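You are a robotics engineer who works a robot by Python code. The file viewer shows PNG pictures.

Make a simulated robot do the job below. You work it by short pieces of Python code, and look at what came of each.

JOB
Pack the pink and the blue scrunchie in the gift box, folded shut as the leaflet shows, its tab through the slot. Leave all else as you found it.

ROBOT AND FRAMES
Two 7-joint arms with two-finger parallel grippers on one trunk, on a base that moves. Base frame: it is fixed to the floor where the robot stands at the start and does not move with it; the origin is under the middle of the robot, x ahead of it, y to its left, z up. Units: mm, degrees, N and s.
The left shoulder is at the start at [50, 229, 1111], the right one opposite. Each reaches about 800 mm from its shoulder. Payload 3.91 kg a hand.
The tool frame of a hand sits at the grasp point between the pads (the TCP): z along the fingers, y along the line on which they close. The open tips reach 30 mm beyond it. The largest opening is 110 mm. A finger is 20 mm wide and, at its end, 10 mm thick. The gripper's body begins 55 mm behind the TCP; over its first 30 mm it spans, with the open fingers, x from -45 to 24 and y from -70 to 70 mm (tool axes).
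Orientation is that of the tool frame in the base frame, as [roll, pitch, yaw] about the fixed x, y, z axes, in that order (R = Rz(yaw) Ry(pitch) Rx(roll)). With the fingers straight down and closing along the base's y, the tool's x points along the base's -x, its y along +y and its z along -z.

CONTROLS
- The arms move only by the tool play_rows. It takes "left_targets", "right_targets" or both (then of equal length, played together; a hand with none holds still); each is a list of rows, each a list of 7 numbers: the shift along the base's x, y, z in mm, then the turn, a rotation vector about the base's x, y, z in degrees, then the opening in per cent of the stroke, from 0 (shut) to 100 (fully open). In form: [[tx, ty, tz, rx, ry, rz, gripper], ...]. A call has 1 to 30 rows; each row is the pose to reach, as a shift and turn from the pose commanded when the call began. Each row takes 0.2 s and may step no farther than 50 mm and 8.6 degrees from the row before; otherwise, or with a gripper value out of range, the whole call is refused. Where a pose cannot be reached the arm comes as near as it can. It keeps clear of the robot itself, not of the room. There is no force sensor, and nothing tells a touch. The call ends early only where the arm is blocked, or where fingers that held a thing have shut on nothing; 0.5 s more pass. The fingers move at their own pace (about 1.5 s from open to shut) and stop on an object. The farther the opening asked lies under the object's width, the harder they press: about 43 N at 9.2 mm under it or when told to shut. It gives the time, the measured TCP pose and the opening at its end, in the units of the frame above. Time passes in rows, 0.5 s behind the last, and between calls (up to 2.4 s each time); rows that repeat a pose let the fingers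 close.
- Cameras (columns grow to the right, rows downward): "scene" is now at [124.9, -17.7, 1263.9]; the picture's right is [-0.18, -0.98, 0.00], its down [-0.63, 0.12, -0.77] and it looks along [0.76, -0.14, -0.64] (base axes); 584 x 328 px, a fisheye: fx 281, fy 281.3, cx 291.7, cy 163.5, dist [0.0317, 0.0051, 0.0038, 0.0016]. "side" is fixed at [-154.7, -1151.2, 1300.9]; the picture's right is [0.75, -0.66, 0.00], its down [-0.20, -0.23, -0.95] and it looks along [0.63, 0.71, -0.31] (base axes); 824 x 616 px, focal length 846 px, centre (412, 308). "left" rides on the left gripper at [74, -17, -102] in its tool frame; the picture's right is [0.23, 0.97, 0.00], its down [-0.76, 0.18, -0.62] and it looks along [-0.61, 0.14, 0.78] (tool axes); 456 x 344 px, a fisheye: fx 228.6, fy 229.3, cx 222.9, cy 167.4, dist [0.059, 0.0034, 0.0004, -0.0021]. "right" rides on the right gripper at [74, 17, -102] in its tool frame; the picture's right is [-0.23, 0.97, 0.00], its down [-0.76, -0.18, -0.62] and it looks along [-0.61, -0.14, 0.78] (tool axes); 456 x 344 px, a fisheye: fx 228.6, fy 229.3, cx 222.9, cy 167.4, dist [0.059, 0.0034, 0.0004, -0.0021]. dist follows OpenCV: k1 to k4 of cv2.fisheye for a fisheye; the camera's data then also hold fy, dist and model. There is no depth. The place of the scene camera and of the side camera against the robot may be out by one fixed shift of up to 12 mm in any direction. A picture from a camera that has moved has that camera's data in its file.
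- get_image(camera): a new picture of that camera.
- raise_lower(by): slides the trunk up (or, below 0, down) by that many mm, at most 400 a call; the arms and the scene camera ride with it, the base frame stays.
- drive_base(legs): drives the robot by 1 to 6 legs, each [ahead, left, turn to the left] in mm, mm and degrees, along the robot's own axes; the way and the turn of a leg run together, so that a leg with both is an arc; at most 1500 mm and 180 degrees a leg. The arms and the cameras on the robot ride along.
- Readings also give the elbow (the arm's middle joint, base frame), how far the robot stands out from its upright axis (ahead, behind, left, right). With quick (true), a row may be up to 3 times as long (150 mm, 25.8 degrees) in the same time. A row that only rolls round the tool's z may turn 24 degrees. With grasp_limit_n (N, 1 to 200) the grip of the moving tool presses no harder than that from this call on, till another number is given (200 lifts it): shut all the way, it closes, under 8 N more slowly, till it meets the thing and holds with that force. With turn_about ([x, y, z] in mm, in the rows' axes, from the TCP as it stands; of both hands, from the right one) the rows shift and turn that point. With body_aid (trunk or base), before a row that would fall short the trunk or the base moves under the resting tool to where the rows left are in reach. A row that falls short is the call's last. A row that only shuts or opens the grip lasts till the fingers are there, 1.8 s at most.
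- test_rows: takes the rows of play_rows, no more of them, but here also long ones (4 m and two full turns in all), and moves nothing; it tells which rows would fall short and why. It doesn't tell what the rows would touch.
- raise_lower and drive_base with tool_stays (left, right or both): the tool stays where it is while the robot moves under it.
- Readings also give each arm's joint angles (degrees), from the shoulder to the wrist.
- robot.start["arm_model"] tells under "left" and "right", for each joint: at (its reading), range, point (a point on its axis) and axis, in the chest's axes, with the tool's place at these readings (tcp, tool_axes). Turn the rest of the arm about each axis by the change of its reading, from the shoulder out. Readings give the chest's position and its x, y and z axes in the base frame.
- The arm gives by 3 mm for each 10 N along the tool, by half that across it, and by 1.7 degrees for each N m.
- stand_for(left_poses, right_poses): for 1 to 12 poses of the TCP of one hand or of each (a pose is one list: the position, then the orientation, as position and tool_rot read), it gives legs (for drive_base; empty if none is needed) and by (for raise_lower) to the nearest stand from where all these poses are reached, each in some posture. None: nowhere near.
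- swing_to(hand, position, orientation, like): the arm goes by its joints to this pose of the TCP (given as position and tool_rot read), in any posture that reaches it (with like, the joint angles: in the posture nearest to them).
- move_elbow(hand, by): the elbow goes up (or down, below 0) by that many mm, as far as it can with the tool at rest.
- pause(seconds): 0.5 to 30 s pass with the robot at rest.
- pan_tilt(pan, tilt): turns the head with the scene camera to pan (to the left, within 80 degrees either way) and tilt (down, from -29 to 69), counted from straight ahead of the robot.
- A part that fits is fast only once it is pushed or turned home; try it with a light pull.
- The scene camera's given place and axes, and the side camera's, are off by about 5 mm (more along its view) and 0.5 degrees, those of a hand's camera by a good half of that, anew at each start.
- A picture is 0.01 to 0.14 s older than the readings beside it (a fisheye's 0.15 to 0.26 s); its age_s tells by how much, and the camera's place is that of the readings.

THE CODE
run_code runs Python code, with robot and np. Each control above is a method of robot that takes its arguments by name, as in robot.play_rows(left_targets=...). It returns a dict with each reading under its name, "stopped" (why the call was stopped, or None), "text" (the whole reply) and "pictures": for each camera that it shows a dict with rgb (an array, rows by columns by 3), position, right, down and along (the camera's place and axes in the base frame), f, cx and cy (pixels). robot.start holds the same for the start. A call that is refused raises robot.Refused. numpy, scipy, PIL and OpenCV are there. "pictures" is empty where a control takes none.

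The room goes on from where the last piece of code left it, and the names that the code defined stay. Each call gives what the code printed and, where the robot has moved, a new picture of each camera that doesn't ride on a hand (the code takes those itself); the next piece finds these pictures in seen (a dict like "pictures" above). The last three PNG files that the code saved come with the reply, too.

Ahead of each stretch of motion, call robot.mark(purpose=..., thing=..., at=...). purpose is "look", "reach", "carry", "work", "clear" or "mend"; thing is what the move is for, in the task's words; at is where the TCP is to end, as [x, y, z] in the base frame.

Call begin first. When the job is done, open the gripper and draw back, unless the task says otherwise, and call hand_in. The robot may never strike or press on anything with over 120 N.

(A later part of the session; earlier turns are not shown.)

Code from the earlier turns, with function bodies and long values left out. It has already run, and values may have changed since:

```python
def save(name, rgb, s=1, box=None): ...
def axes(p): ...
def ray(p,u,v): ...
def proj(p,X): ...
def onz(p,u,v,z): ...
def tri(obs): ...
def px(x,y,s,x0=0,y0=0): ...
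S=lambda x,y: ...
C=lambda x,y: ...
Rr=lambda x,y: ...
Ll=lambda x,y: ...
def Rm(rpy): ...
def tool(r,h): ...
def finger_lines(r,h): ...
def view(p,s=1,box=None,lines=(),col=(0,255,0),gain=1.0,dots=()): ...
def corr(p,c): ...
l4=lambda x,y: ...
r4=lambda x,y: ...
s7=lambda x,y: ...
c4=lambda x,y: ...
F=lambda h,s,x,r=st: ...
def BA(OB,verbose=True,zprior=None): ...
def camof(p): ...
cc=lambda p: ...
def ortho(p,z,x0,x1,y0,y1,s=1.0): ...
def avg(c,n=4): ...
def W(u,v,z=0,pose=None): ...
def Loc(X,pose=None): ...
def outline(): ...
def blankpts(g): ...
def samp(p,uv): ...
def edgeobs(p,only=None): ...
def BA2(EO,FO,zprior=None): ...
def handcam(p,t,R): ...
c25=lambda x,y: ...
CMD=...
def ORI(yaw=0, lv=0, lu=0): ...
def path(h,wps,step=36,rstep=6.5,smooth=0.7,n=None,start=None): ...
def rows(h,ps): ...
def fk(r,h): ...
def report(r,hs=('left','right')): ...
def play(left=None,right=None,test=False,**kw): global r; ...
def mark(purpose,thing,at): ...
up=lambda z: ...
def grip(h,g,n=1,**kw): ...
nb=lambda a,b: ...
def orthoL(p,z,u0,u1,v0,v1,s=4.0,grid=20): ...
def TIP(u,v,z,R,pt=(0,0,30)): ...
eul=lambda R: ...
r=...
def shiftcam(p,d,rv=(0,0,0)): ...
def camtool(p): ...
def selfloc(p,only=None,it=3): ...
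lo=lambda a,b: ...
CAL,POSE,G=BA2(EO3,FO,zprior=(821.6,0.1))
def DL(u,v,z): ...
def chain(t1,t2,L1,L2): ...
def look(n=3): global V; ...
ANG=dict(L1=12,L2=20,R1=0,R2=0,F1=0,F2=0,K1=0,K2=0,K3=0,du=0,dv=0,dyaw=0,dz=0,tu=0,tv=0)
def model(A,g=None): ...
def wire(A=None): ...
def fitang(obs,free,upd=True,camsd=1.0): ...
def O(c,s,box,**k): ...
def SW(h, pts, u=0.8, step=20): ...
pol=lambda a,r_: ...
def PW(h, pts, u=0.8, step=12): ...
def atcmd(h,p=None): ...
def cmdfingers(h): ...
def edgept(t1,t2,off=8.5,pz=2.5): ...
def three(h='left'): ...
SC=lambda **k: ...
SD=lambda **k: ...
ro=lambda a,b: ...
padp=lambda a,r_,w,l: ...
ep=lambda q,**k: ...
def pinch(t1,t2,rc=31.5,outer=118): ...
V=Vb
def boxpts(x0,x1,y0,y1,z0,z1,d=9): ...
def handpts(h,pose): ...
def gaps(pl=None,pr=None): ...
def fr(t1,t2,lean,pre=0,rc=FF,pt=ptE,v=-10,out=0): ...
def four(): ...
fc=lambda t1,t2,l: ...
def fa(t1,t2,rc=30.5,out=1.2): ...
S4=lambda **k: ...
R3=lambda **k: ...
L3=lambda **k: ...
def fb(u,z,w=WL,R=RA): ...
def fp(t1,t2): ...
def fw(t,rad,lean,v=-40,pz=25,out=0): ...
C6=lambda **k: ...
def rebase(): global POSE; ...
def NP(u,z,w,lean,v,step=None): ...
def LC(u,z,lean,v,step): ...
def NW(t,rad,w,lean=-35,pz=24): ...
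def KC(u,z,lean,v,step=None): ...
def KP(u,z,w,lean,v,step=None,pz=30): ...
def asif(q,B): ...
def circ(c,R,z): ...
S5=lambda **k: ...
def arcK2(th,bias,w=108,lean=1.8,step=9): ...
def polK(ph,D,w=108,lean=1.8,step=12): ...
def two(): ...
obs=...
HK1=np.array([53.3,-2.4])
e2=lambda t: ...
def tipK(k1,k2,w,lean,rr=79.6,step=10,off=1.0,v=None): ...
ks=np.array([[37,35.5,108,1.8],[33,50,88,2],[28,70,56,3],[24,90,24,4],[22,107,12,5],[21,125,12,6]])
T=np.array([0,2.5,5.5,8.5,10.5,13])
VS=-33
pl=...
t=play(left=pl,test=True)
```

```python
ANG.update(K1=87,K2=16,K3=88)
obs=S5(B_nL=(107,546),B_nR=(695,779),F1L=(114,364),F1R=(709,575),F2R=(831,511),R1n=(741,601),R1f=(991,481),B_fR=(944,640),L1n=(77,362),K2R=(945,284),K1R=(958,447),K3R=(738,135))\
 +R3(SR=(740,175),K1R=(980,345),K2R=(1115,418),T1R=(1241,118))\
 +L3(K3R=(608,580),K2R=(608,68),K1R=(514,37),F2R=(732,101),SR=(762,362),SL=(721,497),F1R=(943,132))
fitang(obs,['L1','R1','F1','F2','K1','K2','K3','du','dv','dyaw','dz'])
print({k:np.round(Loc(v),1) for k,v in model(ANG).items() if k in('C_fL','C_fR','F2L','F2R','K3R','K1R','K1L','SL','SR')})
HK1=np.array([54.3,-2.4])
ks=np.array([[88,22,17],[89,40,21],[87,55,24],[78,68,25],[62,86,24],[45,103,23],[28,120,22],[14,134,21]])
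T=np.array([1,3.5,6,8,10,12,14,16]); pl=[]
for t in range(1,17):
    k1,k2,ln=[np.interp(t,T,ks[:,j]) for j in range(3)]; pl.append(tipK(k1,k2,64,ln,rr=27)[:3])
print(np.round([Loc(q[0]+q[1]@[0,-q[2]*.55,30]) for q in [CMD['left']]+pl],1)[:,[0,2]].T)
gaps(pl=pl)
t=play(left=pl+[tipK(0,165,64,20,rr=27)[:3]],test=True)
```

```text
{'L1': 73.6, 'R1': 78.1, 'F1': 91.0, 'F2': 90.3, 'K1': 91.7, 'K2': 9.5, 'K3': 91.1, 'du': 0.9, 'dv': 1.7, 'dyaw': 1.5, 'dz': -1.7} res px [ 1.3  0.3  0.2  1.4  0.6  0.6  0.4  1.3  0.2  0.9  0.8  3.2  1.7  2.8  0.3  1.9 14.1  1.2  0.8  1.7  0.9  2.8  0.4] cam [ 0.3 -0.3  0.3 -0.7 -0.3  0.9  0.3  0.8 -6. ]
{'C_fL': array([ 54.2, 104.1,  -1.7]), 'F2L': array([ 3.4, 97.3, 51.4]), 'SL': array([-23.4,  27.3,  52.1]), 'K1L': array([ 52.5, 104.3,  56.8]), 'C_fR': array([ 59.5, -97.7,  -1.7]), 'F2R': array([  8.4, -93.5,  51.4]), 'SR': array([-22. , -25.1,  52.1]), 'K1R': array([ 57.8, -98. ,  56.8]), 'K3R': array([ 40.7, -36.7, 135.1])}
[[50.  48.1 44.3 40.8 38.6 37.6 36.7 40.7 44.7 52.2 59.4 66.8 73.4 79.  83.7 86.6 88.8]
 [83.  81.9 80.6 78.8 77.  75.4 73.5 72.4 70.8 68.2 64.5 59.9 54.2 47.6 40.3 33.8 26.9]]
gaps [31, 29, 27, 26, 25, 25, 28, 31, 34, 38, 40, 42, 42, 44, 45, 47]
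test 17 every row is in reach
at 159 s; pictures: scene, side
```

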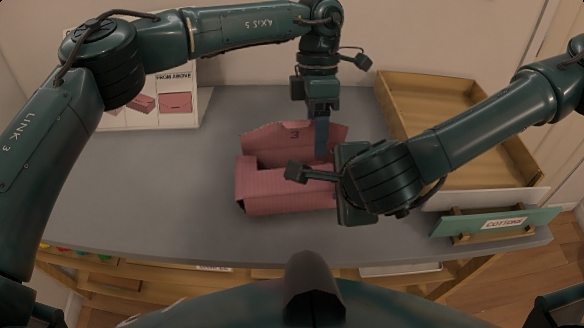

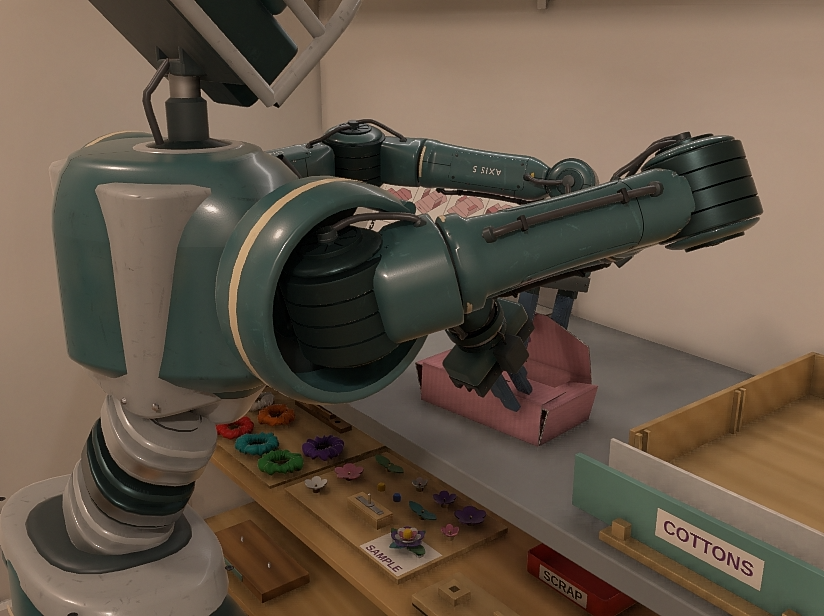

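```python
obs=[o if not(o[0] is V['left'] and o[3]=='K3R') else (*o[:3],'T0R') for o in obs]
fitang(obs,['L1','R1','F1','F2','K1','K2','K3','du','dv','dyaw','dz'])
m=model(ANG); uh=np.interp(-33,[-98,104],[Loc(m['C_fR'])[0],Loc(m['C_fL'])[0]]); print(uh)
HK1=np.array([np.clip(uh-1.5,53,56),-2.4])
pl=[]
for t in range(1,17):
    k1,k2,ln=[np.interp(t,T,ks[:,j]) for j in range(3)]; pl.append(tipK(k1,k2,64,ln,rr=27)[:3])
assert gaps(pl=pl)>20
mark('work','lid of the gift box',pl[-1][0])
play(left=pl)
look(); two()
```

```text
{'L1': 72.9, 'R1': 78.1, 'F1': 89.7, 'F2': 90.1, 'K1': 90.8, 'K2': 12.1, 'K3': 88.0, 'du': 1.0, 'dv': 2.0, 'dyaw': 1.3, 'dz': -1.8} res px [1.6 0.2 0.5 2.1 1.5 0.6 0.3 1.4 0.1 0.7 0.9 2.5 1.6 3.2 0.5 2.1 0.7 0.2 0.4 0.6 0.8 1.  1.2] cam [ 0.  -0.1  0.3 -1.  -0.5  0.6  1.   0.7 -1.3]
57.8093299950863
gaps [32, 30, 28, 27, 26, 26, 29, 32, 36, 39, 42, 43, 44, 45, 47, 48]
stopped: None t 162.1 chest [187.6, -402.2, 1111.2]
left loc [ 74.8 -32.   72. ] err [3.4 1.  5.6] rot err [ 0.1 -0.9  0.3] w 64.9 q [88.9, -12.2, -101.8, 27.0, -66.0, 98.2, -45.0]
at 162 s; pictures: scene, side, a.png, b.png
```

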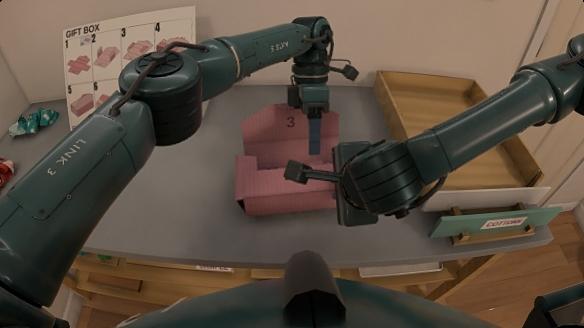

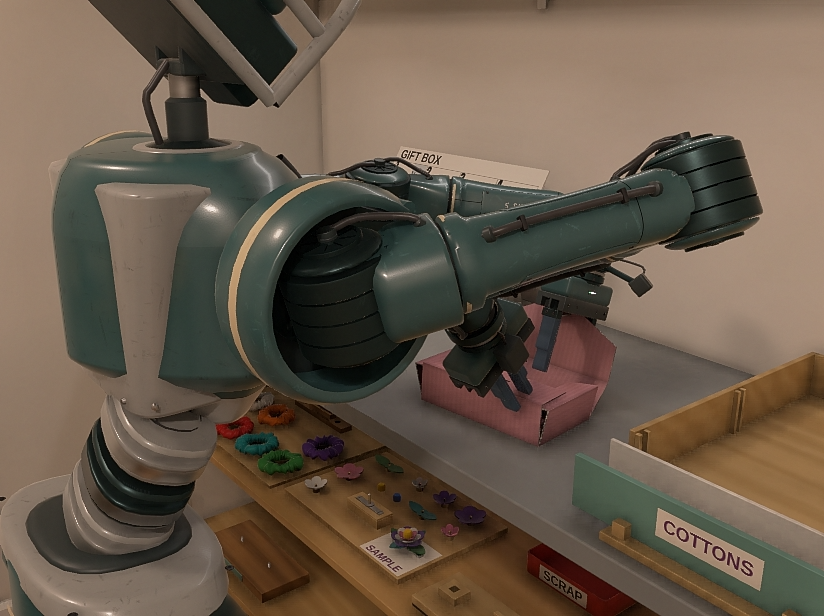

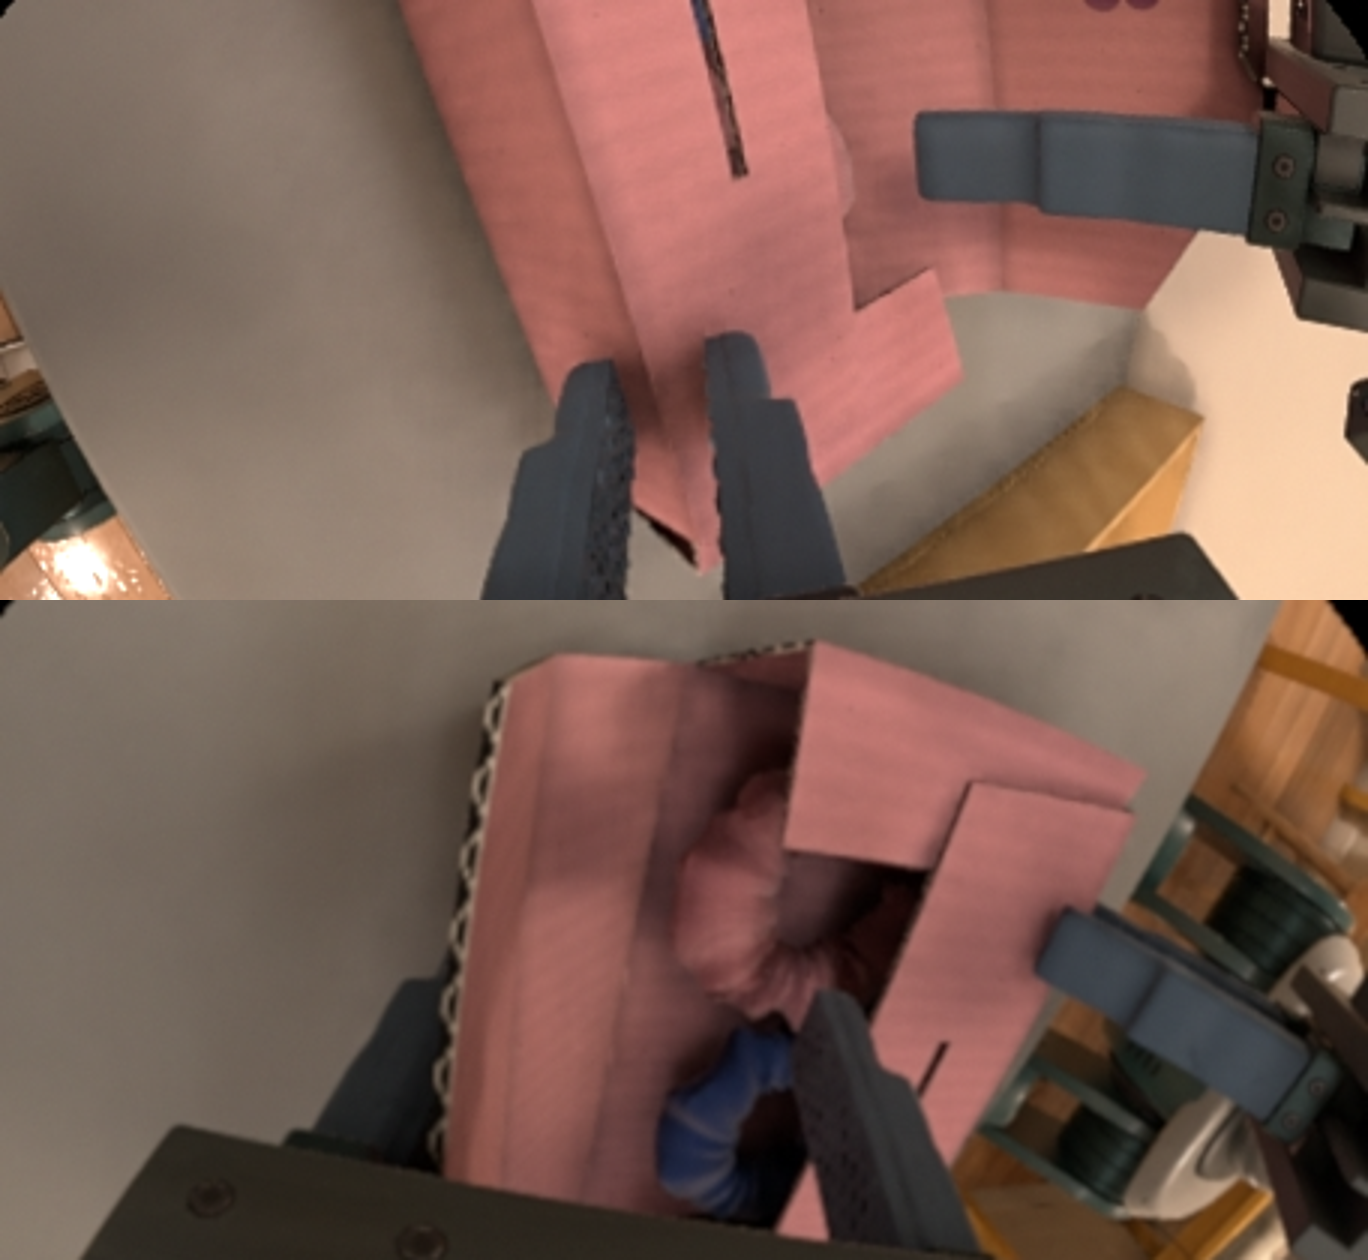

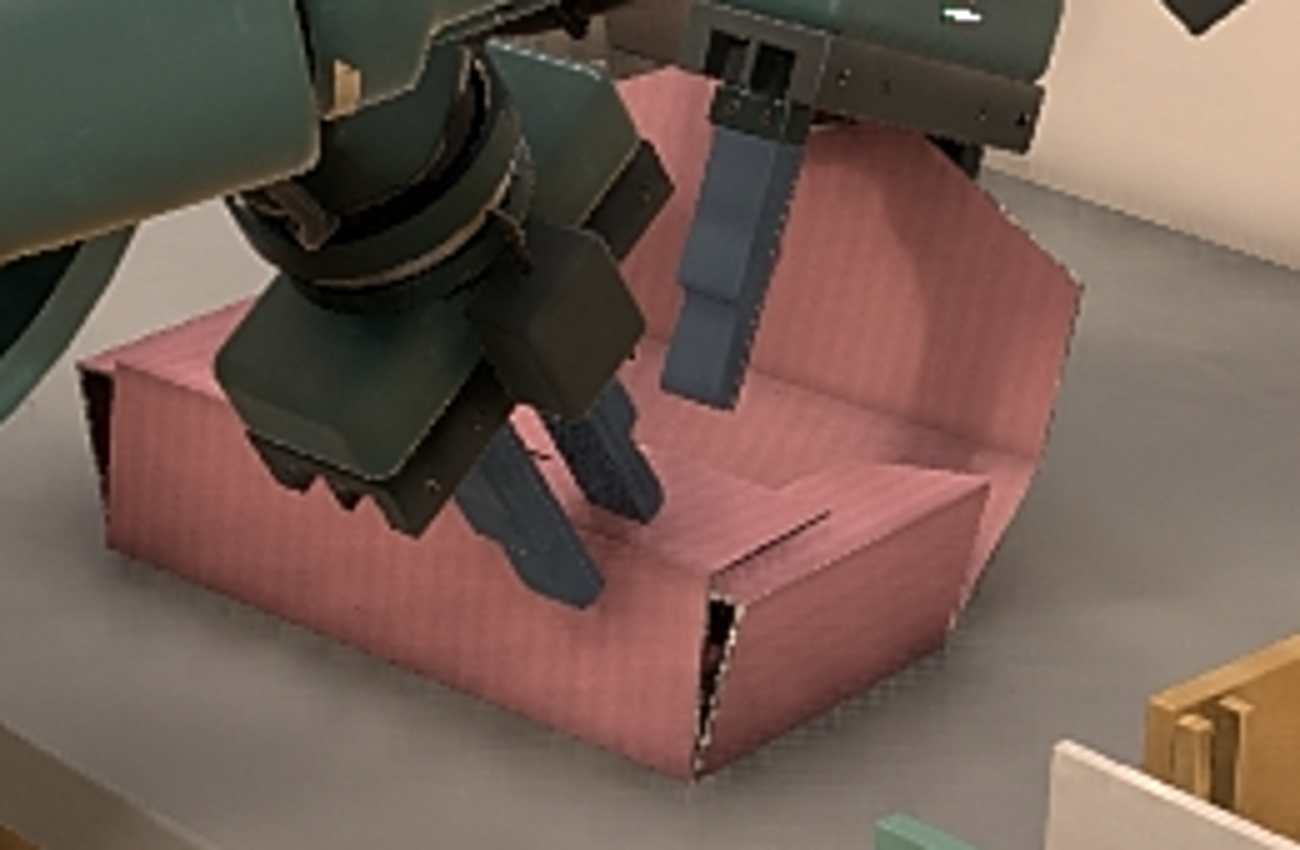

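```python
VS=-35
def KM(k1,k2,d,w,step=None,yaw=91.3,lean=None):
    lean=90-(k1+k2) if lean is None else lean
    R=Rm([0,0,yaw-90])@ORI(90,0,lean); P=HK1+58.6*e2(k1)+d*e2(k1+k2); q=[TIP(P[0],VS,P[1],R),R,w/1.1]; return q+[step] if step else q
HK1=np.array([56.5,-2.4])
pl=path('left',[KP(102,44,64,17,-33.5,9),KP(112,62,44,11,VS,10),KM(50,30,23,14,10)],smooth=0.5)
gaps(pl=pl); t=play(left=pl,test=True); assert 'every row' in t
mark('mend','lid of the gift box',pl[-1][0])
play(left=pl+[[pl[-1][0],pl[-1][1],0]])
look(); two()
```

```text
gaps [49, 52, 57, 66, 78, 89, 99, 107, 108]
test 9 every row is in reach
stopped: None t 164.6 chest [187.8, -402.4, 1111.1]
left loc [102.3 -35.8  94. ] err [-1.1 -0.9 -0.7] rot err [ 0.  -0.  -0.2] w 1.5 q [93.0, -10.5, -102.8, 32.0, -69.6, 92.1, -41.7]
at 165 s; pictures: scene, side, a.png, b.png
```

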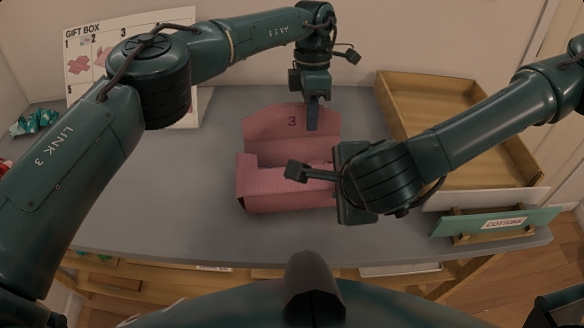

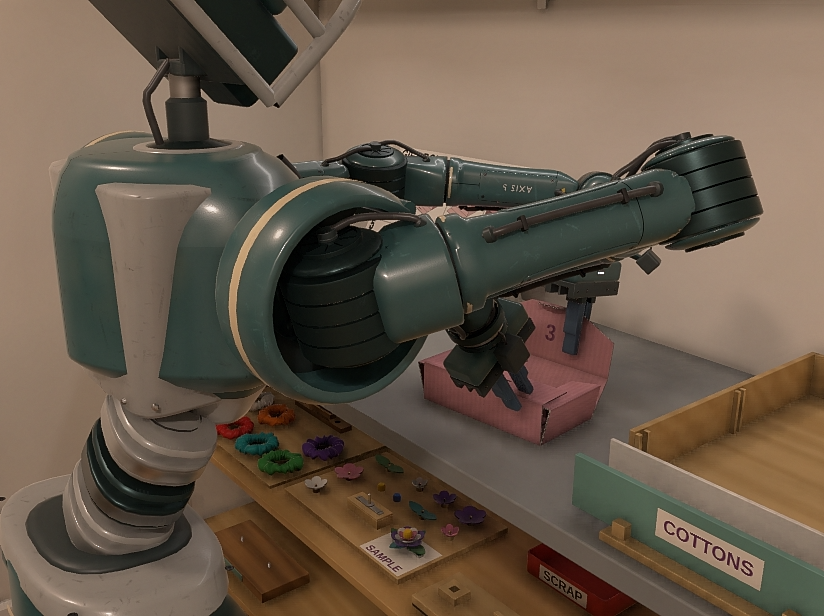

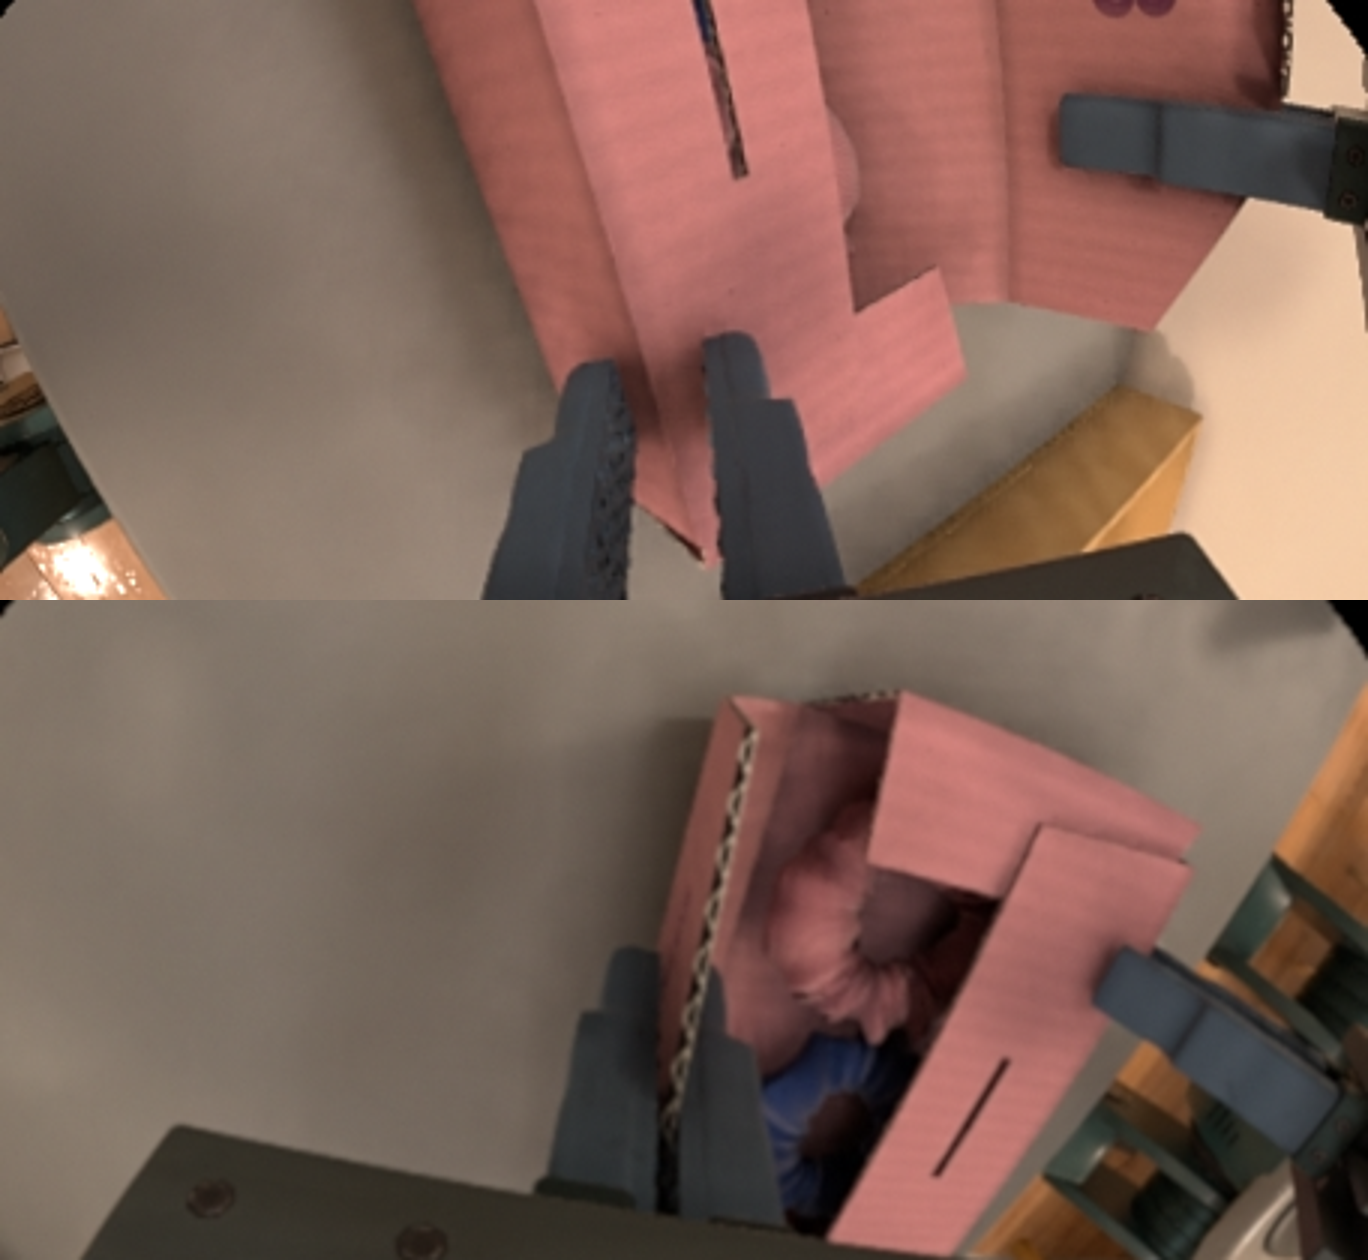

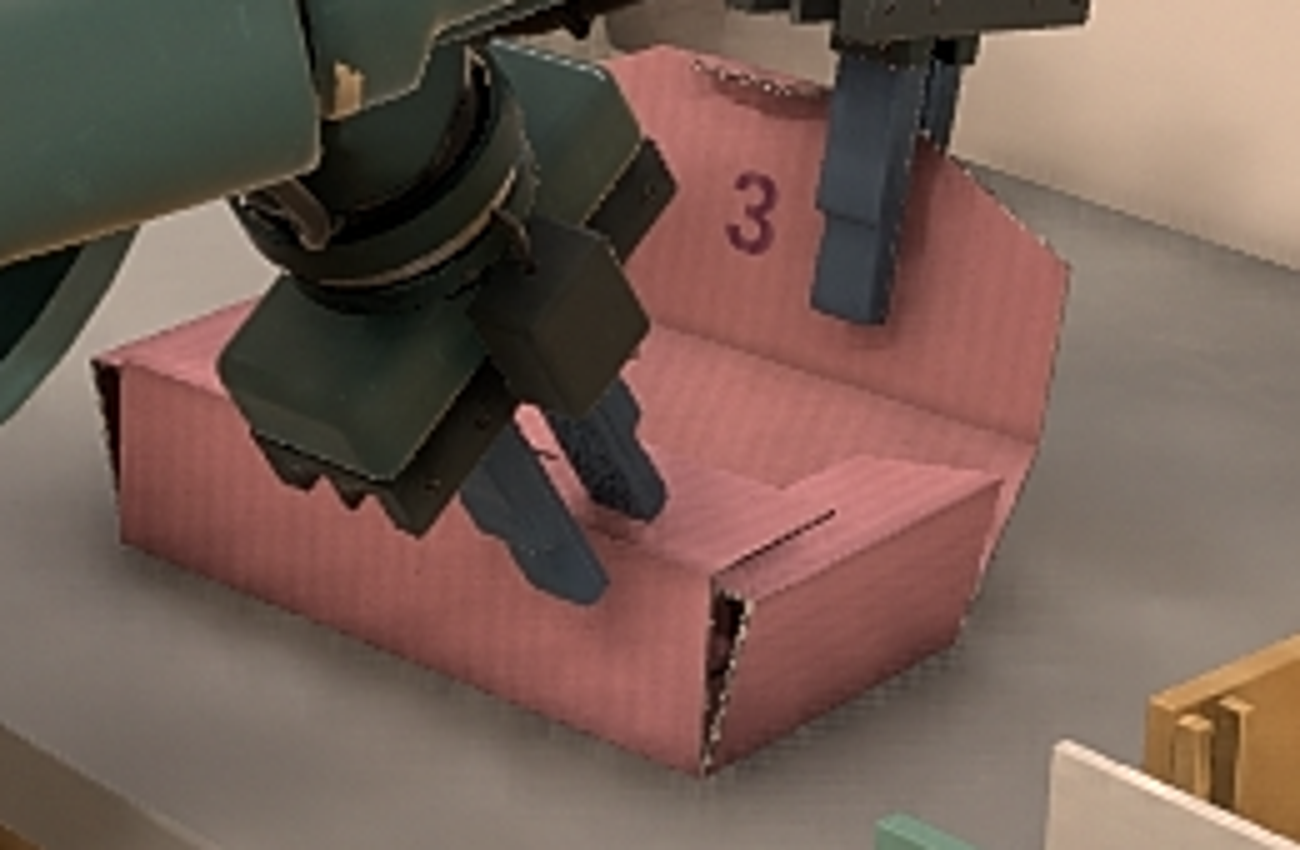

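```python
ANG.update(K1=52,K2=28,K3=88)
obs=S5(B_nL=(121,542),B_nR=(706,778),F1L=(121,362),F1R=(713,577),F2R=(837,512),R1n=(752,600),R1f=(1003,481),B_fR=(957,641),L1n=(91,358),K2R=(1071,265),K1R=(1038,441),K3L=(660,45))\
 +R3(SR=(740,176),K1R=(1009,302),K2R=(1154,330))\
 +L3(K2R=(749,130),K1R=(731,96),F2R=(1040,225),SR=(1006,459),SL=(935,576),F1R=(1191,265),R1f=(903,91),B_fR=(803,104))
fitang(obs,['L1','R1','F1','F2','K1','K2','du','dv','dyaw','dz','tu'])
m=model(ANG); print({k:np.round(Loc(v),1) for k,v in m.items() if k in('C_fL','C_fR','F2L','F2R','F1R','K3R','K1R','K1L','SL','SR')})
t,R,w=tool(r,'left'); f_=(VS-Loc(m['K1R'])[1])/202.4; Hh=m['K1R']+(m['K1L']-m['K1R'])*f_
print('hinge in tool',R.T@(Hh-t),'K1 hinge',Loc(m['C_fR']+(m['C_fL']-m['C_fR'])*f_)); report(r)
```

```text
{'L1': 75.7, 'R1': 76.6, 'F1': 91.3, 'F2': 90.6, 'K1': 55.1, 'K2': 23.8, 'du': 2.9, 'dv': 1.0, 'dyaw': 1.3, 'dz': -1.3, 'tu': 0.0} res px [0.4 0.6 0.5 0.1 0.7 0.8 0.3 1.3 0.3 0.5 0.1 1.5 0.7 1.7 0.5 0.5 0.9 0.5 0.8 0.2 0.4 0.7 0.8] cam [ 0.2  0.2  0.2  0.2 -0.4  0.6 -0.3  0.2 -1. ]
{'C_fL': array([ 56.7, 103.1,  -1.3]), 'F2L': array([ 6. , 96.5, 51.3]), 'SL': array([-21. ,  26.7,  52.2]), 'K1L': array([ 90.2, 104.2,  46.8]), 'C_fR': array([ 61.2, -98.7,  -1.3]), 'F1R': array([ -49.7, -101.4,   53.3]), 'F2R': array([ 10.3, -94.3,  51.3]), 'SR': array([-19.9, -25.8,  52.2]), 'K1R': array([ 94.7, -98.2,  46.8]), 'K3R': array([108.7, -36.2, 125.1])}
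hinge in tool [-0.9  0.7 48.1] K1 hinge [ 59.8 -35.7  -1.3]
stopped: None t 164.6 chest [187.8, -402.4, 1111.1]
left loc [102.3 -35.8  94. ] err [-1.1 -0.9 -0.7] rot err [ 0.  -0.  -0.2] w 1.5 q [93.0, -10.5, -102.8, 32.0, -69.6, 92.1, -41.7]
right loc [-62.2 -61.8  72.5] err [1.8 0.2 2.9] rot err [ 0.2 -0.8 -0. ] w 17.0 q [106.2, 27.4, -119.6, 133.3, -131.5, 73.4, 21.5]
at 165 s; pictures: none, as the robot has not moved
```

```python
pl=[]; N=14
for i in range(1,N+1):
    s_=i/N; s_=0.5*s_+0.5*(3*s_**2-2*s_**3)
    HK1=np.array([61.4,-0.7])+(np.array([53,-2.0])-[61.4,-0.7])*s_**1.5
    k1=55+(2-55)*s_; dr=80+(117.5-80)*s_; pl.append(KM(k1,dr-k1,18.1,0))
print(np.round([Loc(q[0]) for q in [CMD['left']]+pl],1)[:,[0,2]].T)
assert gaps(pl=pl)>12
t=play(left=pl,test=True); assert 'every row' in t
mark('work','lid of the gift box',pl[-1][0])
play(left=pl)
look(); two(); report(r,['right'])
```

```text
[[103.4 103.8 104.3 104.6 104.6 104.3 103.7 102.6 101.2  99.4  97.3  95.1  93.   91.   89.4]
 [ 94.7  93.5  91.8  89.5  86.6  83.   78.9  74.3  69.4  64.2  59.1  54.1  49.6  45.7  42.7]]
gaps [106, 104, 102, 99, 95, 90, 83, 75, 66, 57, 51, 47, 40, 33]
test 14 every row is in reach
stopped: None t 167.8 chest [187.9, -402.3, 1111.1]
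left loc [ 92.1 -34.7  43. ] err [2.8 0.6 0.3] rot err [ 0.1 -0.9  0.4] w 1.1 q [101.9, -1.4, -121.1, 79.0, -102.5, 61.1, 5.1]
stopped: None t 167.8 chest [187.9, -402.3, 1111.1]
right loc [-64.  -61.9  72.1] err [-0.   0.1  2.5] rot err [ 0.2 -0.6 -0.1] w 17.0 q [106.2, 27.4, -119.5, 133.4, -131.4, 73.5, 21.5]
at 168 s; pictures: scene, side, a.png, b.png
```

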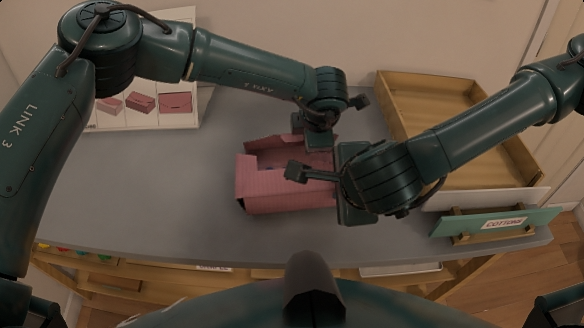

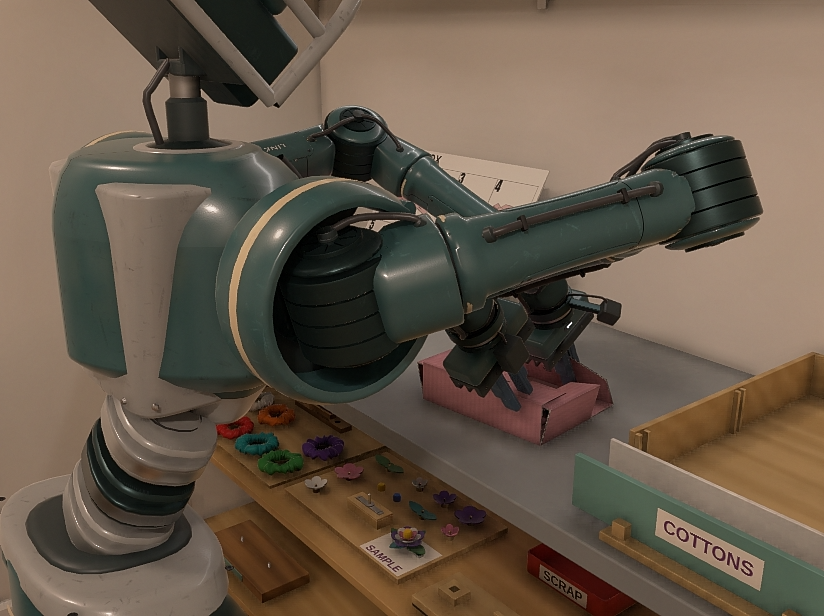

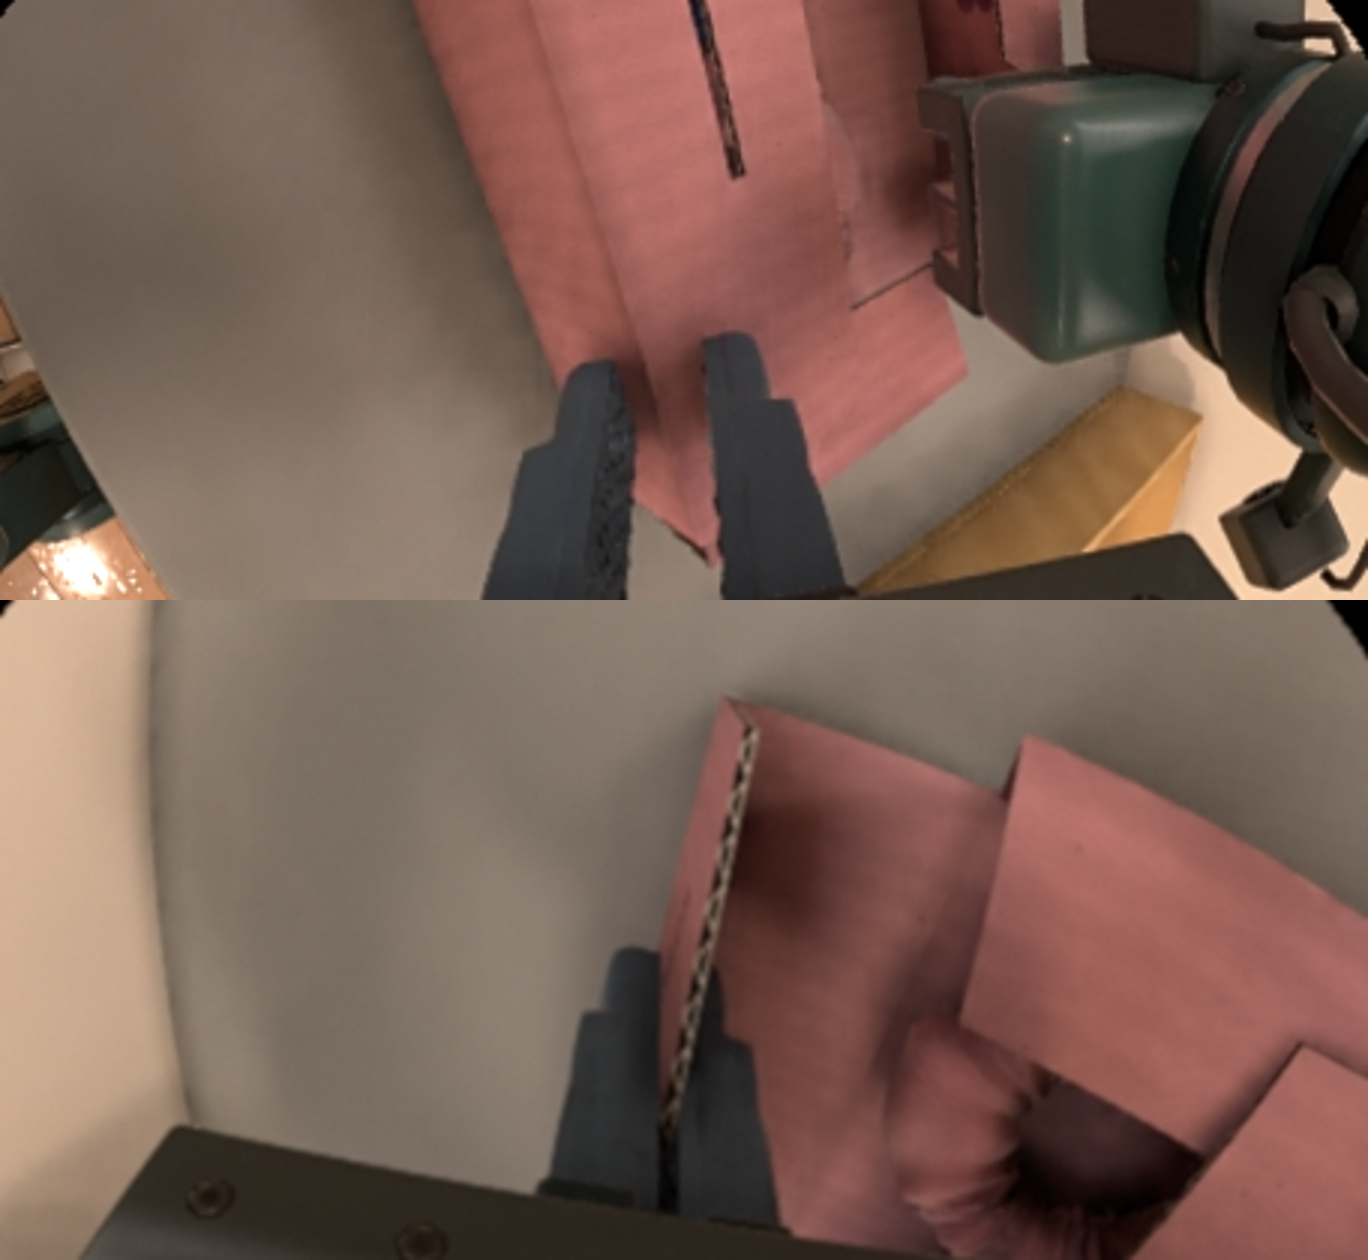

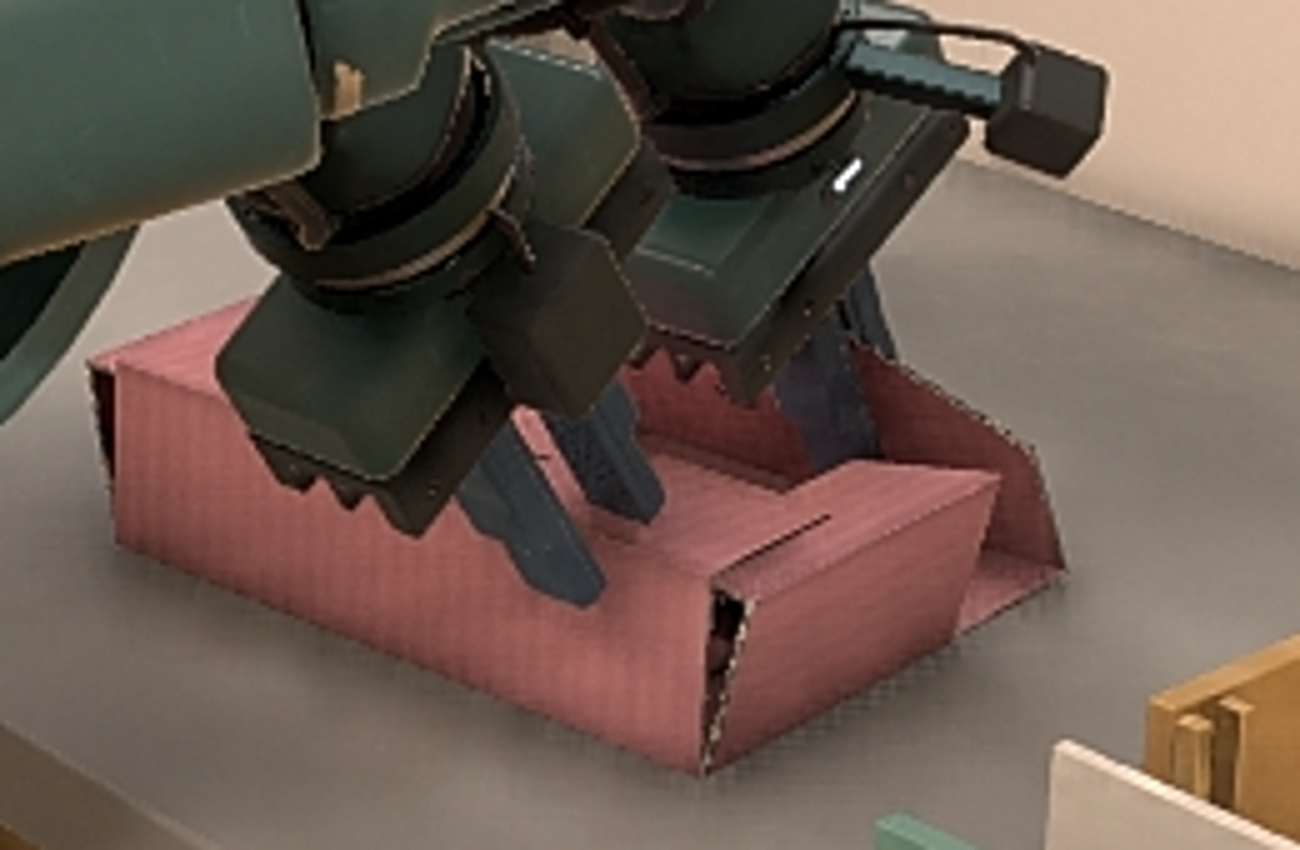

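```python
def KY(u,z,w,lean,v=None,step=None,yaw=91.3,pt=None):
    R=Rm([0,0,yaw-90])@ORI(90,0,lean); q=[TIP(u,VS if v is None else v,z,R,pt or (0,-w/2,30)),R,w/1.1]; return q+[step] if step else q
H2=np.array([110.4,-2.6])
def pressK(dr,w,lean,d=18):
    P=H2+d*e2(dr)+e2(dr-90); return KY(P[0],P[1],w,lean)
seq_=[(121,14,-25),(122,14,-24),(124,24,-17),(125,33,-9),(126,42,-1),(126,49,7),(127,56,15),(130,62,21),(135,68,22),(141,68,22),(147,68,21)]
pl=[pressK(*s_) for s_ in seq_]
print(np.round([Loc(q[0]+q[1]@[0,q[2]*.55+9,30]) for q in pl],1)[:,[0,2]].T)
assert gaps(pl=pl)>12
t=play(left=pl,test=True); assert 'every row' in t
mark('work','lid of the gift box',pl[-1][0])
play(left=pl)
look(); two(); report(r,['right'])
```

```text
[[81.1 80.7 69.6 59.4 49.6 43.1 37.6 33.3 27.  25.7 24. ]
 [ 3.6  3.8  3.2  6.1 11.7 19.6 29.2 37.3 39.7 38.3 35.6]]
gaps [32, 35, 44, 53, 65, 72, 68, 62, 55, 54, 54]
test 11 every row is in reach
stopped: None t 170.6 chest [187.8, -402.2, 1111.2]
left loc [ 78.3 -35.2  48.8] err [3.4 0.3 0.6] rot err [ 0.5 -1.1  0.5] w 67.9 q [86.8, -14.9, -105.7, 22.0, -63.9, 96.3, -46.4]
stopped: None t 170.6 chest [187.8, -402.2, 1111.2]
right loc [-64.3 -62.1  71.9] err [-0.4 -0.1  2.3] rot err [ 0.1 -0.5 -0. ] w 17.2 q [106.2, 27.4, -119.6, 133.4, -131.3, 73.4, 21.4]
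at 171 s; pictures: scene, side, a.png, b.png
```

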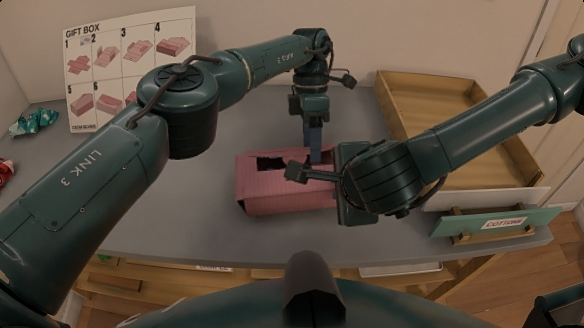

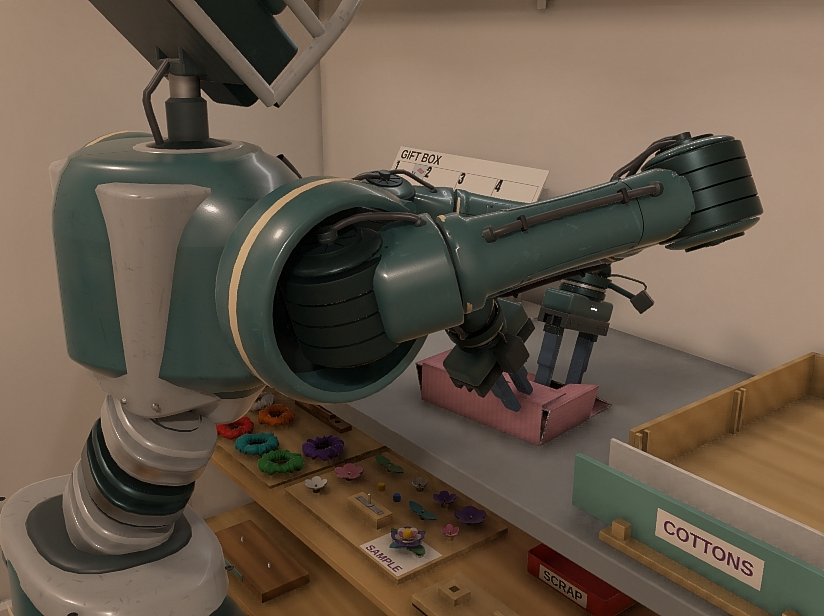

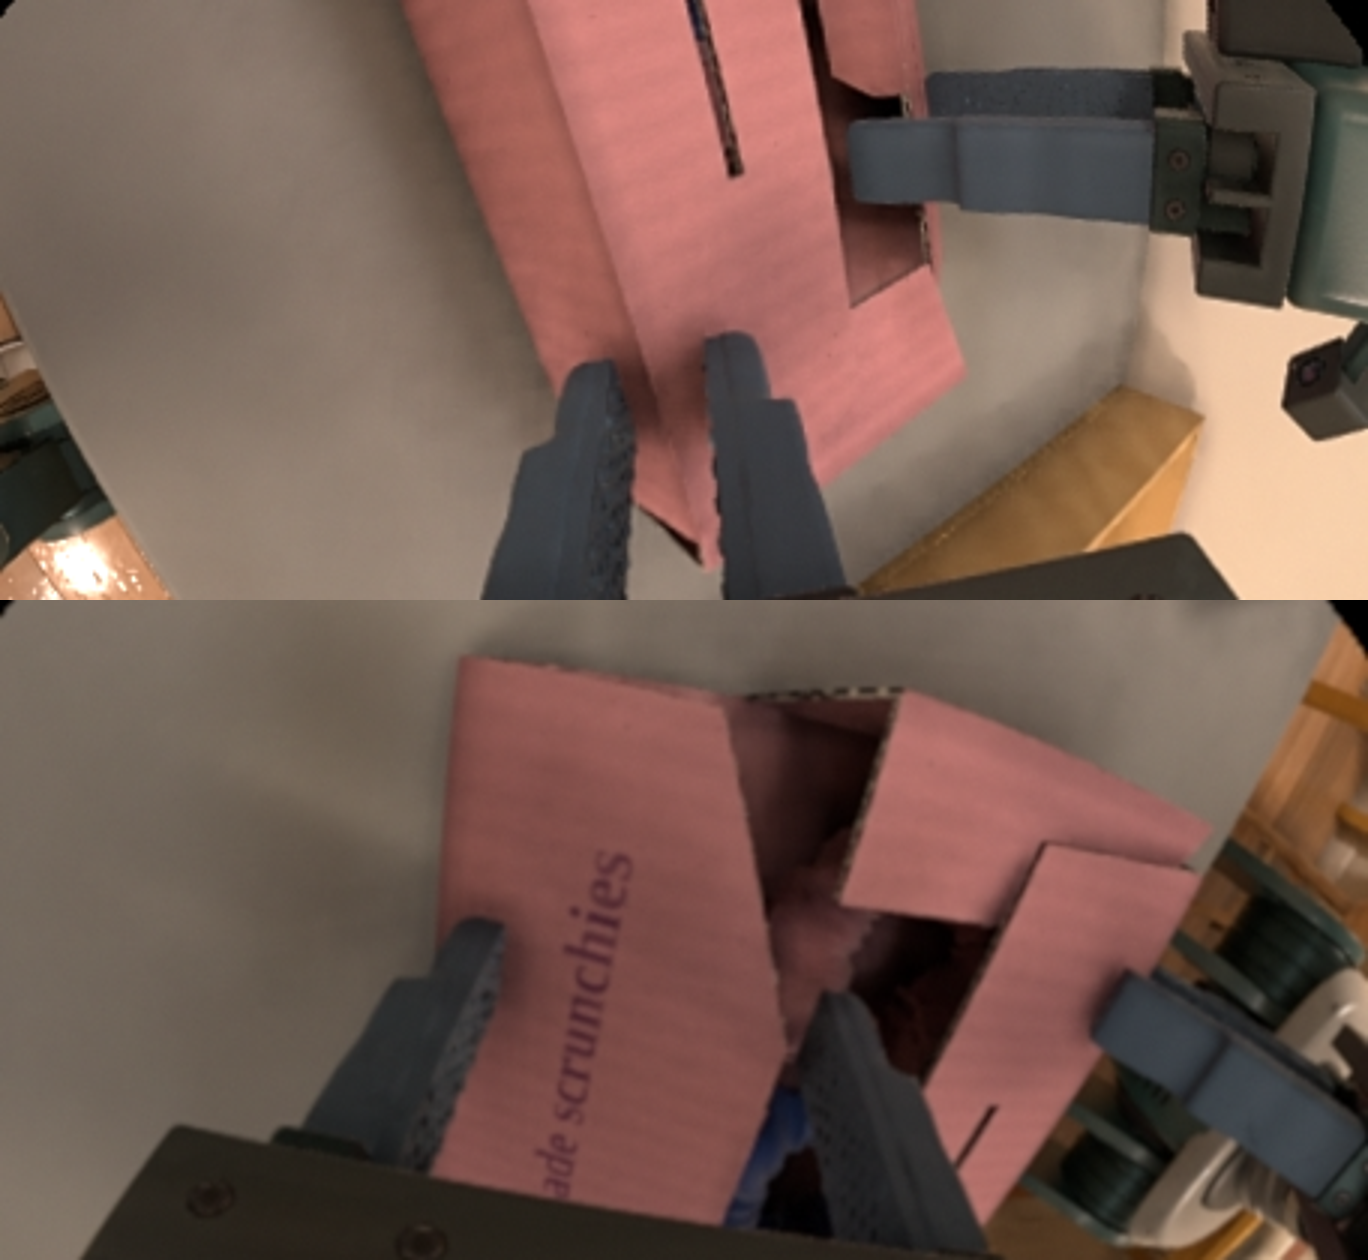

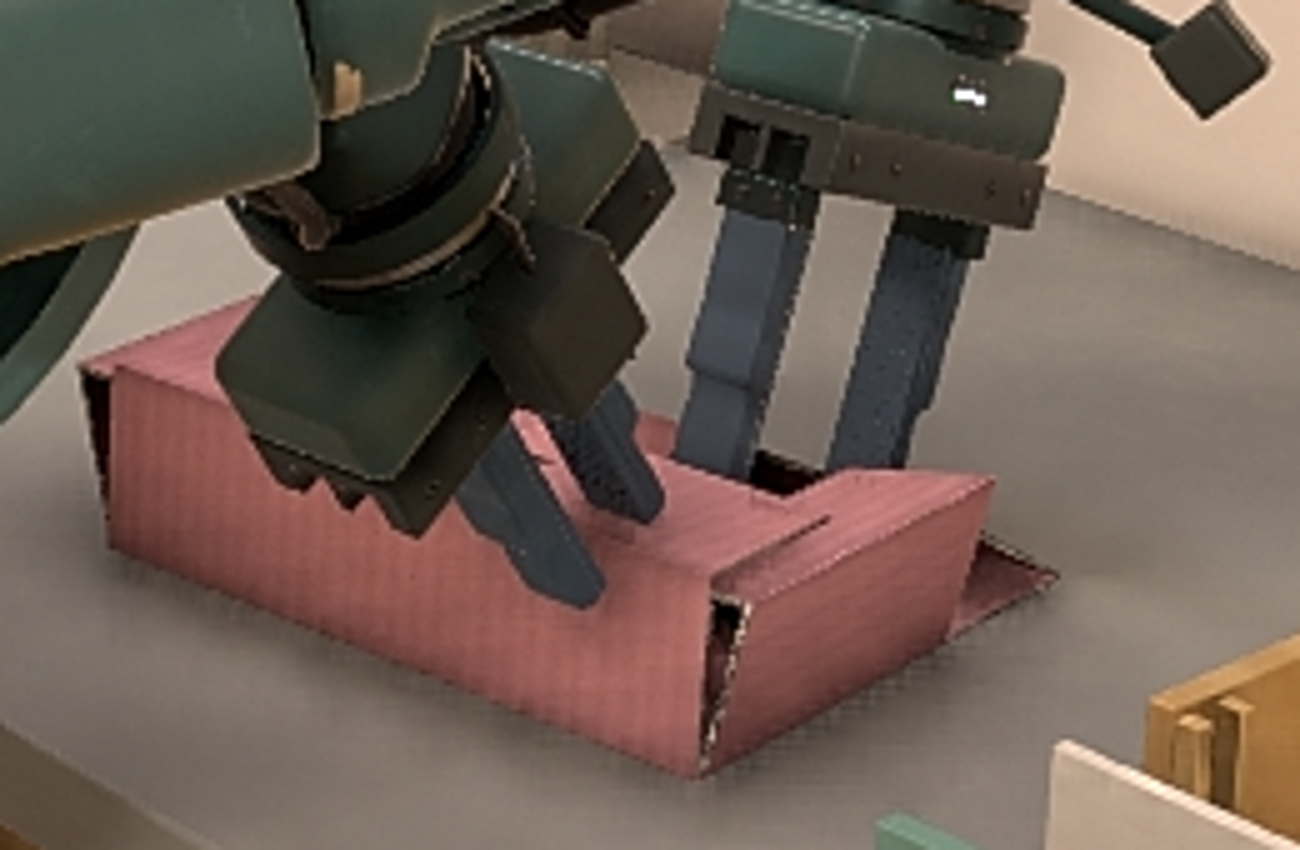

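```python
ANG.update(K1=2,K2=143,K3=88,tu=0)
obs=S5(B_nL=(108,547),B_nR=(699,779),F1L=(114,365),F1R=(711,577),F2R=(830,518),R1n=(752,604),R1f=(996,480),B_fR=(948,639),L1n=(79,364),K1R=(1058,574))\
 +R3(SR=(736,176),T1R=(831,76),T0R=(903,96))\
 +L3(K2R=(725,110),K1R=(462,57),K3R=(786,455),F2R=(1044,244),SR=(996,506),F1R=(1201,272),R1f=(905,90),B_fR=(745,97))
fitang(obs,['L1','R1','F1','F2','K1','K2','K3','du','dv','dyaw','dz'])
m=model(ANG); print({k:np.round(Loc(v),1) for k,v in m.items() if k in('C_fL','C_fR','F2L','F2R','F1R','K3R','K1R','K1L','SL','SR','T1R','T1L')})
t,R,w=tool(r,'left'); print(Loc(t+R@[0,-w/2-.7,30]),Loc(CMD['left'][0]+CMD['left'][1]@[0,-34,30]))
```

```text
{'L1': 77.1, 'R1': 76.1, 'F1': 93.5, 'F2': 90.6, 'K1': 3.7, 'K2': 146.3, 'K3': 70.2, 'du': -2.0, 'dv': 1.5, 'dyaw': 2.3, 'dz': -1.3} res px [0.1 0.2 0.3 0.5 0.6 0.7 0.3 1.7 0.2 2.2 0.5 0.  0.5 1.5 0.3 2.2 0.2 0.9 1.5 0.3 1.1] cam [-0.3  0.1 -0.2 -0.2 -0.7  0.4  0.7  0.5 -0.2]
{'C_fL': array([ 49.9, 104.6,  -1.3]), 'F2L': array([ 1.4, 97.2, 48.8]), 'SL': array([-24.3,  26.9,  50.8]), 'K1L': array([108.4, 107.2,   2.5]), 'T1L': array([29. , 19.5, 30.8]), 'C_fR': array([ 58.1, -97.1,  -1.3]), 'F1R': array([ -50.6, -101.7,   53.1]), 'F2R': array([  9.1, -93.5,  48.8]), 'SR': array([-22.2, -25.5,  50.8]), 'K1R': array([116.5, -95. ,   2.5]), 'K3R': array([ 45. , -36.1,  42.4]), 'T1R': array([ 30.3, -13.9,  30.8])}
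[100.6 -34.2   8.8] [ 95.8 -35.    8. ]
at 171 s; pictures: none, as the robot has not moved
```

```python
pl=[KY(95.6,5.5,68,19.5),KY(95.6,3.2,68,18.3),KY(95.9,1.6,68,17.5)]
mark('work','lid of the gift box',pl[-1][0])
play(left=pl)
look(); two(); report(r,['right'])
```

```text
stopped: None t 171.4 chest [185.3, -402.8, 1109.8]
left loc [ 74.1 -34.9  45.1] err [1.6 0.6 4.7] rot err [ 0.2 -0.4  0.3] w 67.0 q [88.1, -10.4, -106.0, 32.8, -64.9, 91.4, -41.4]
stopped: None t 171.4 chest [185.3, -402.8, 1109.8]
right loc [-64.3 -62.1  71.9] err [-0.4 -0.1  2.3] rot err [ 0.1 -0.5 -0. ] w 17.2 q [106.1, 27.4, -119.6, 133.3, -131.4, 73.4, 21.4]
at 172 s; pictures: scene, side, a.png, b.png
```

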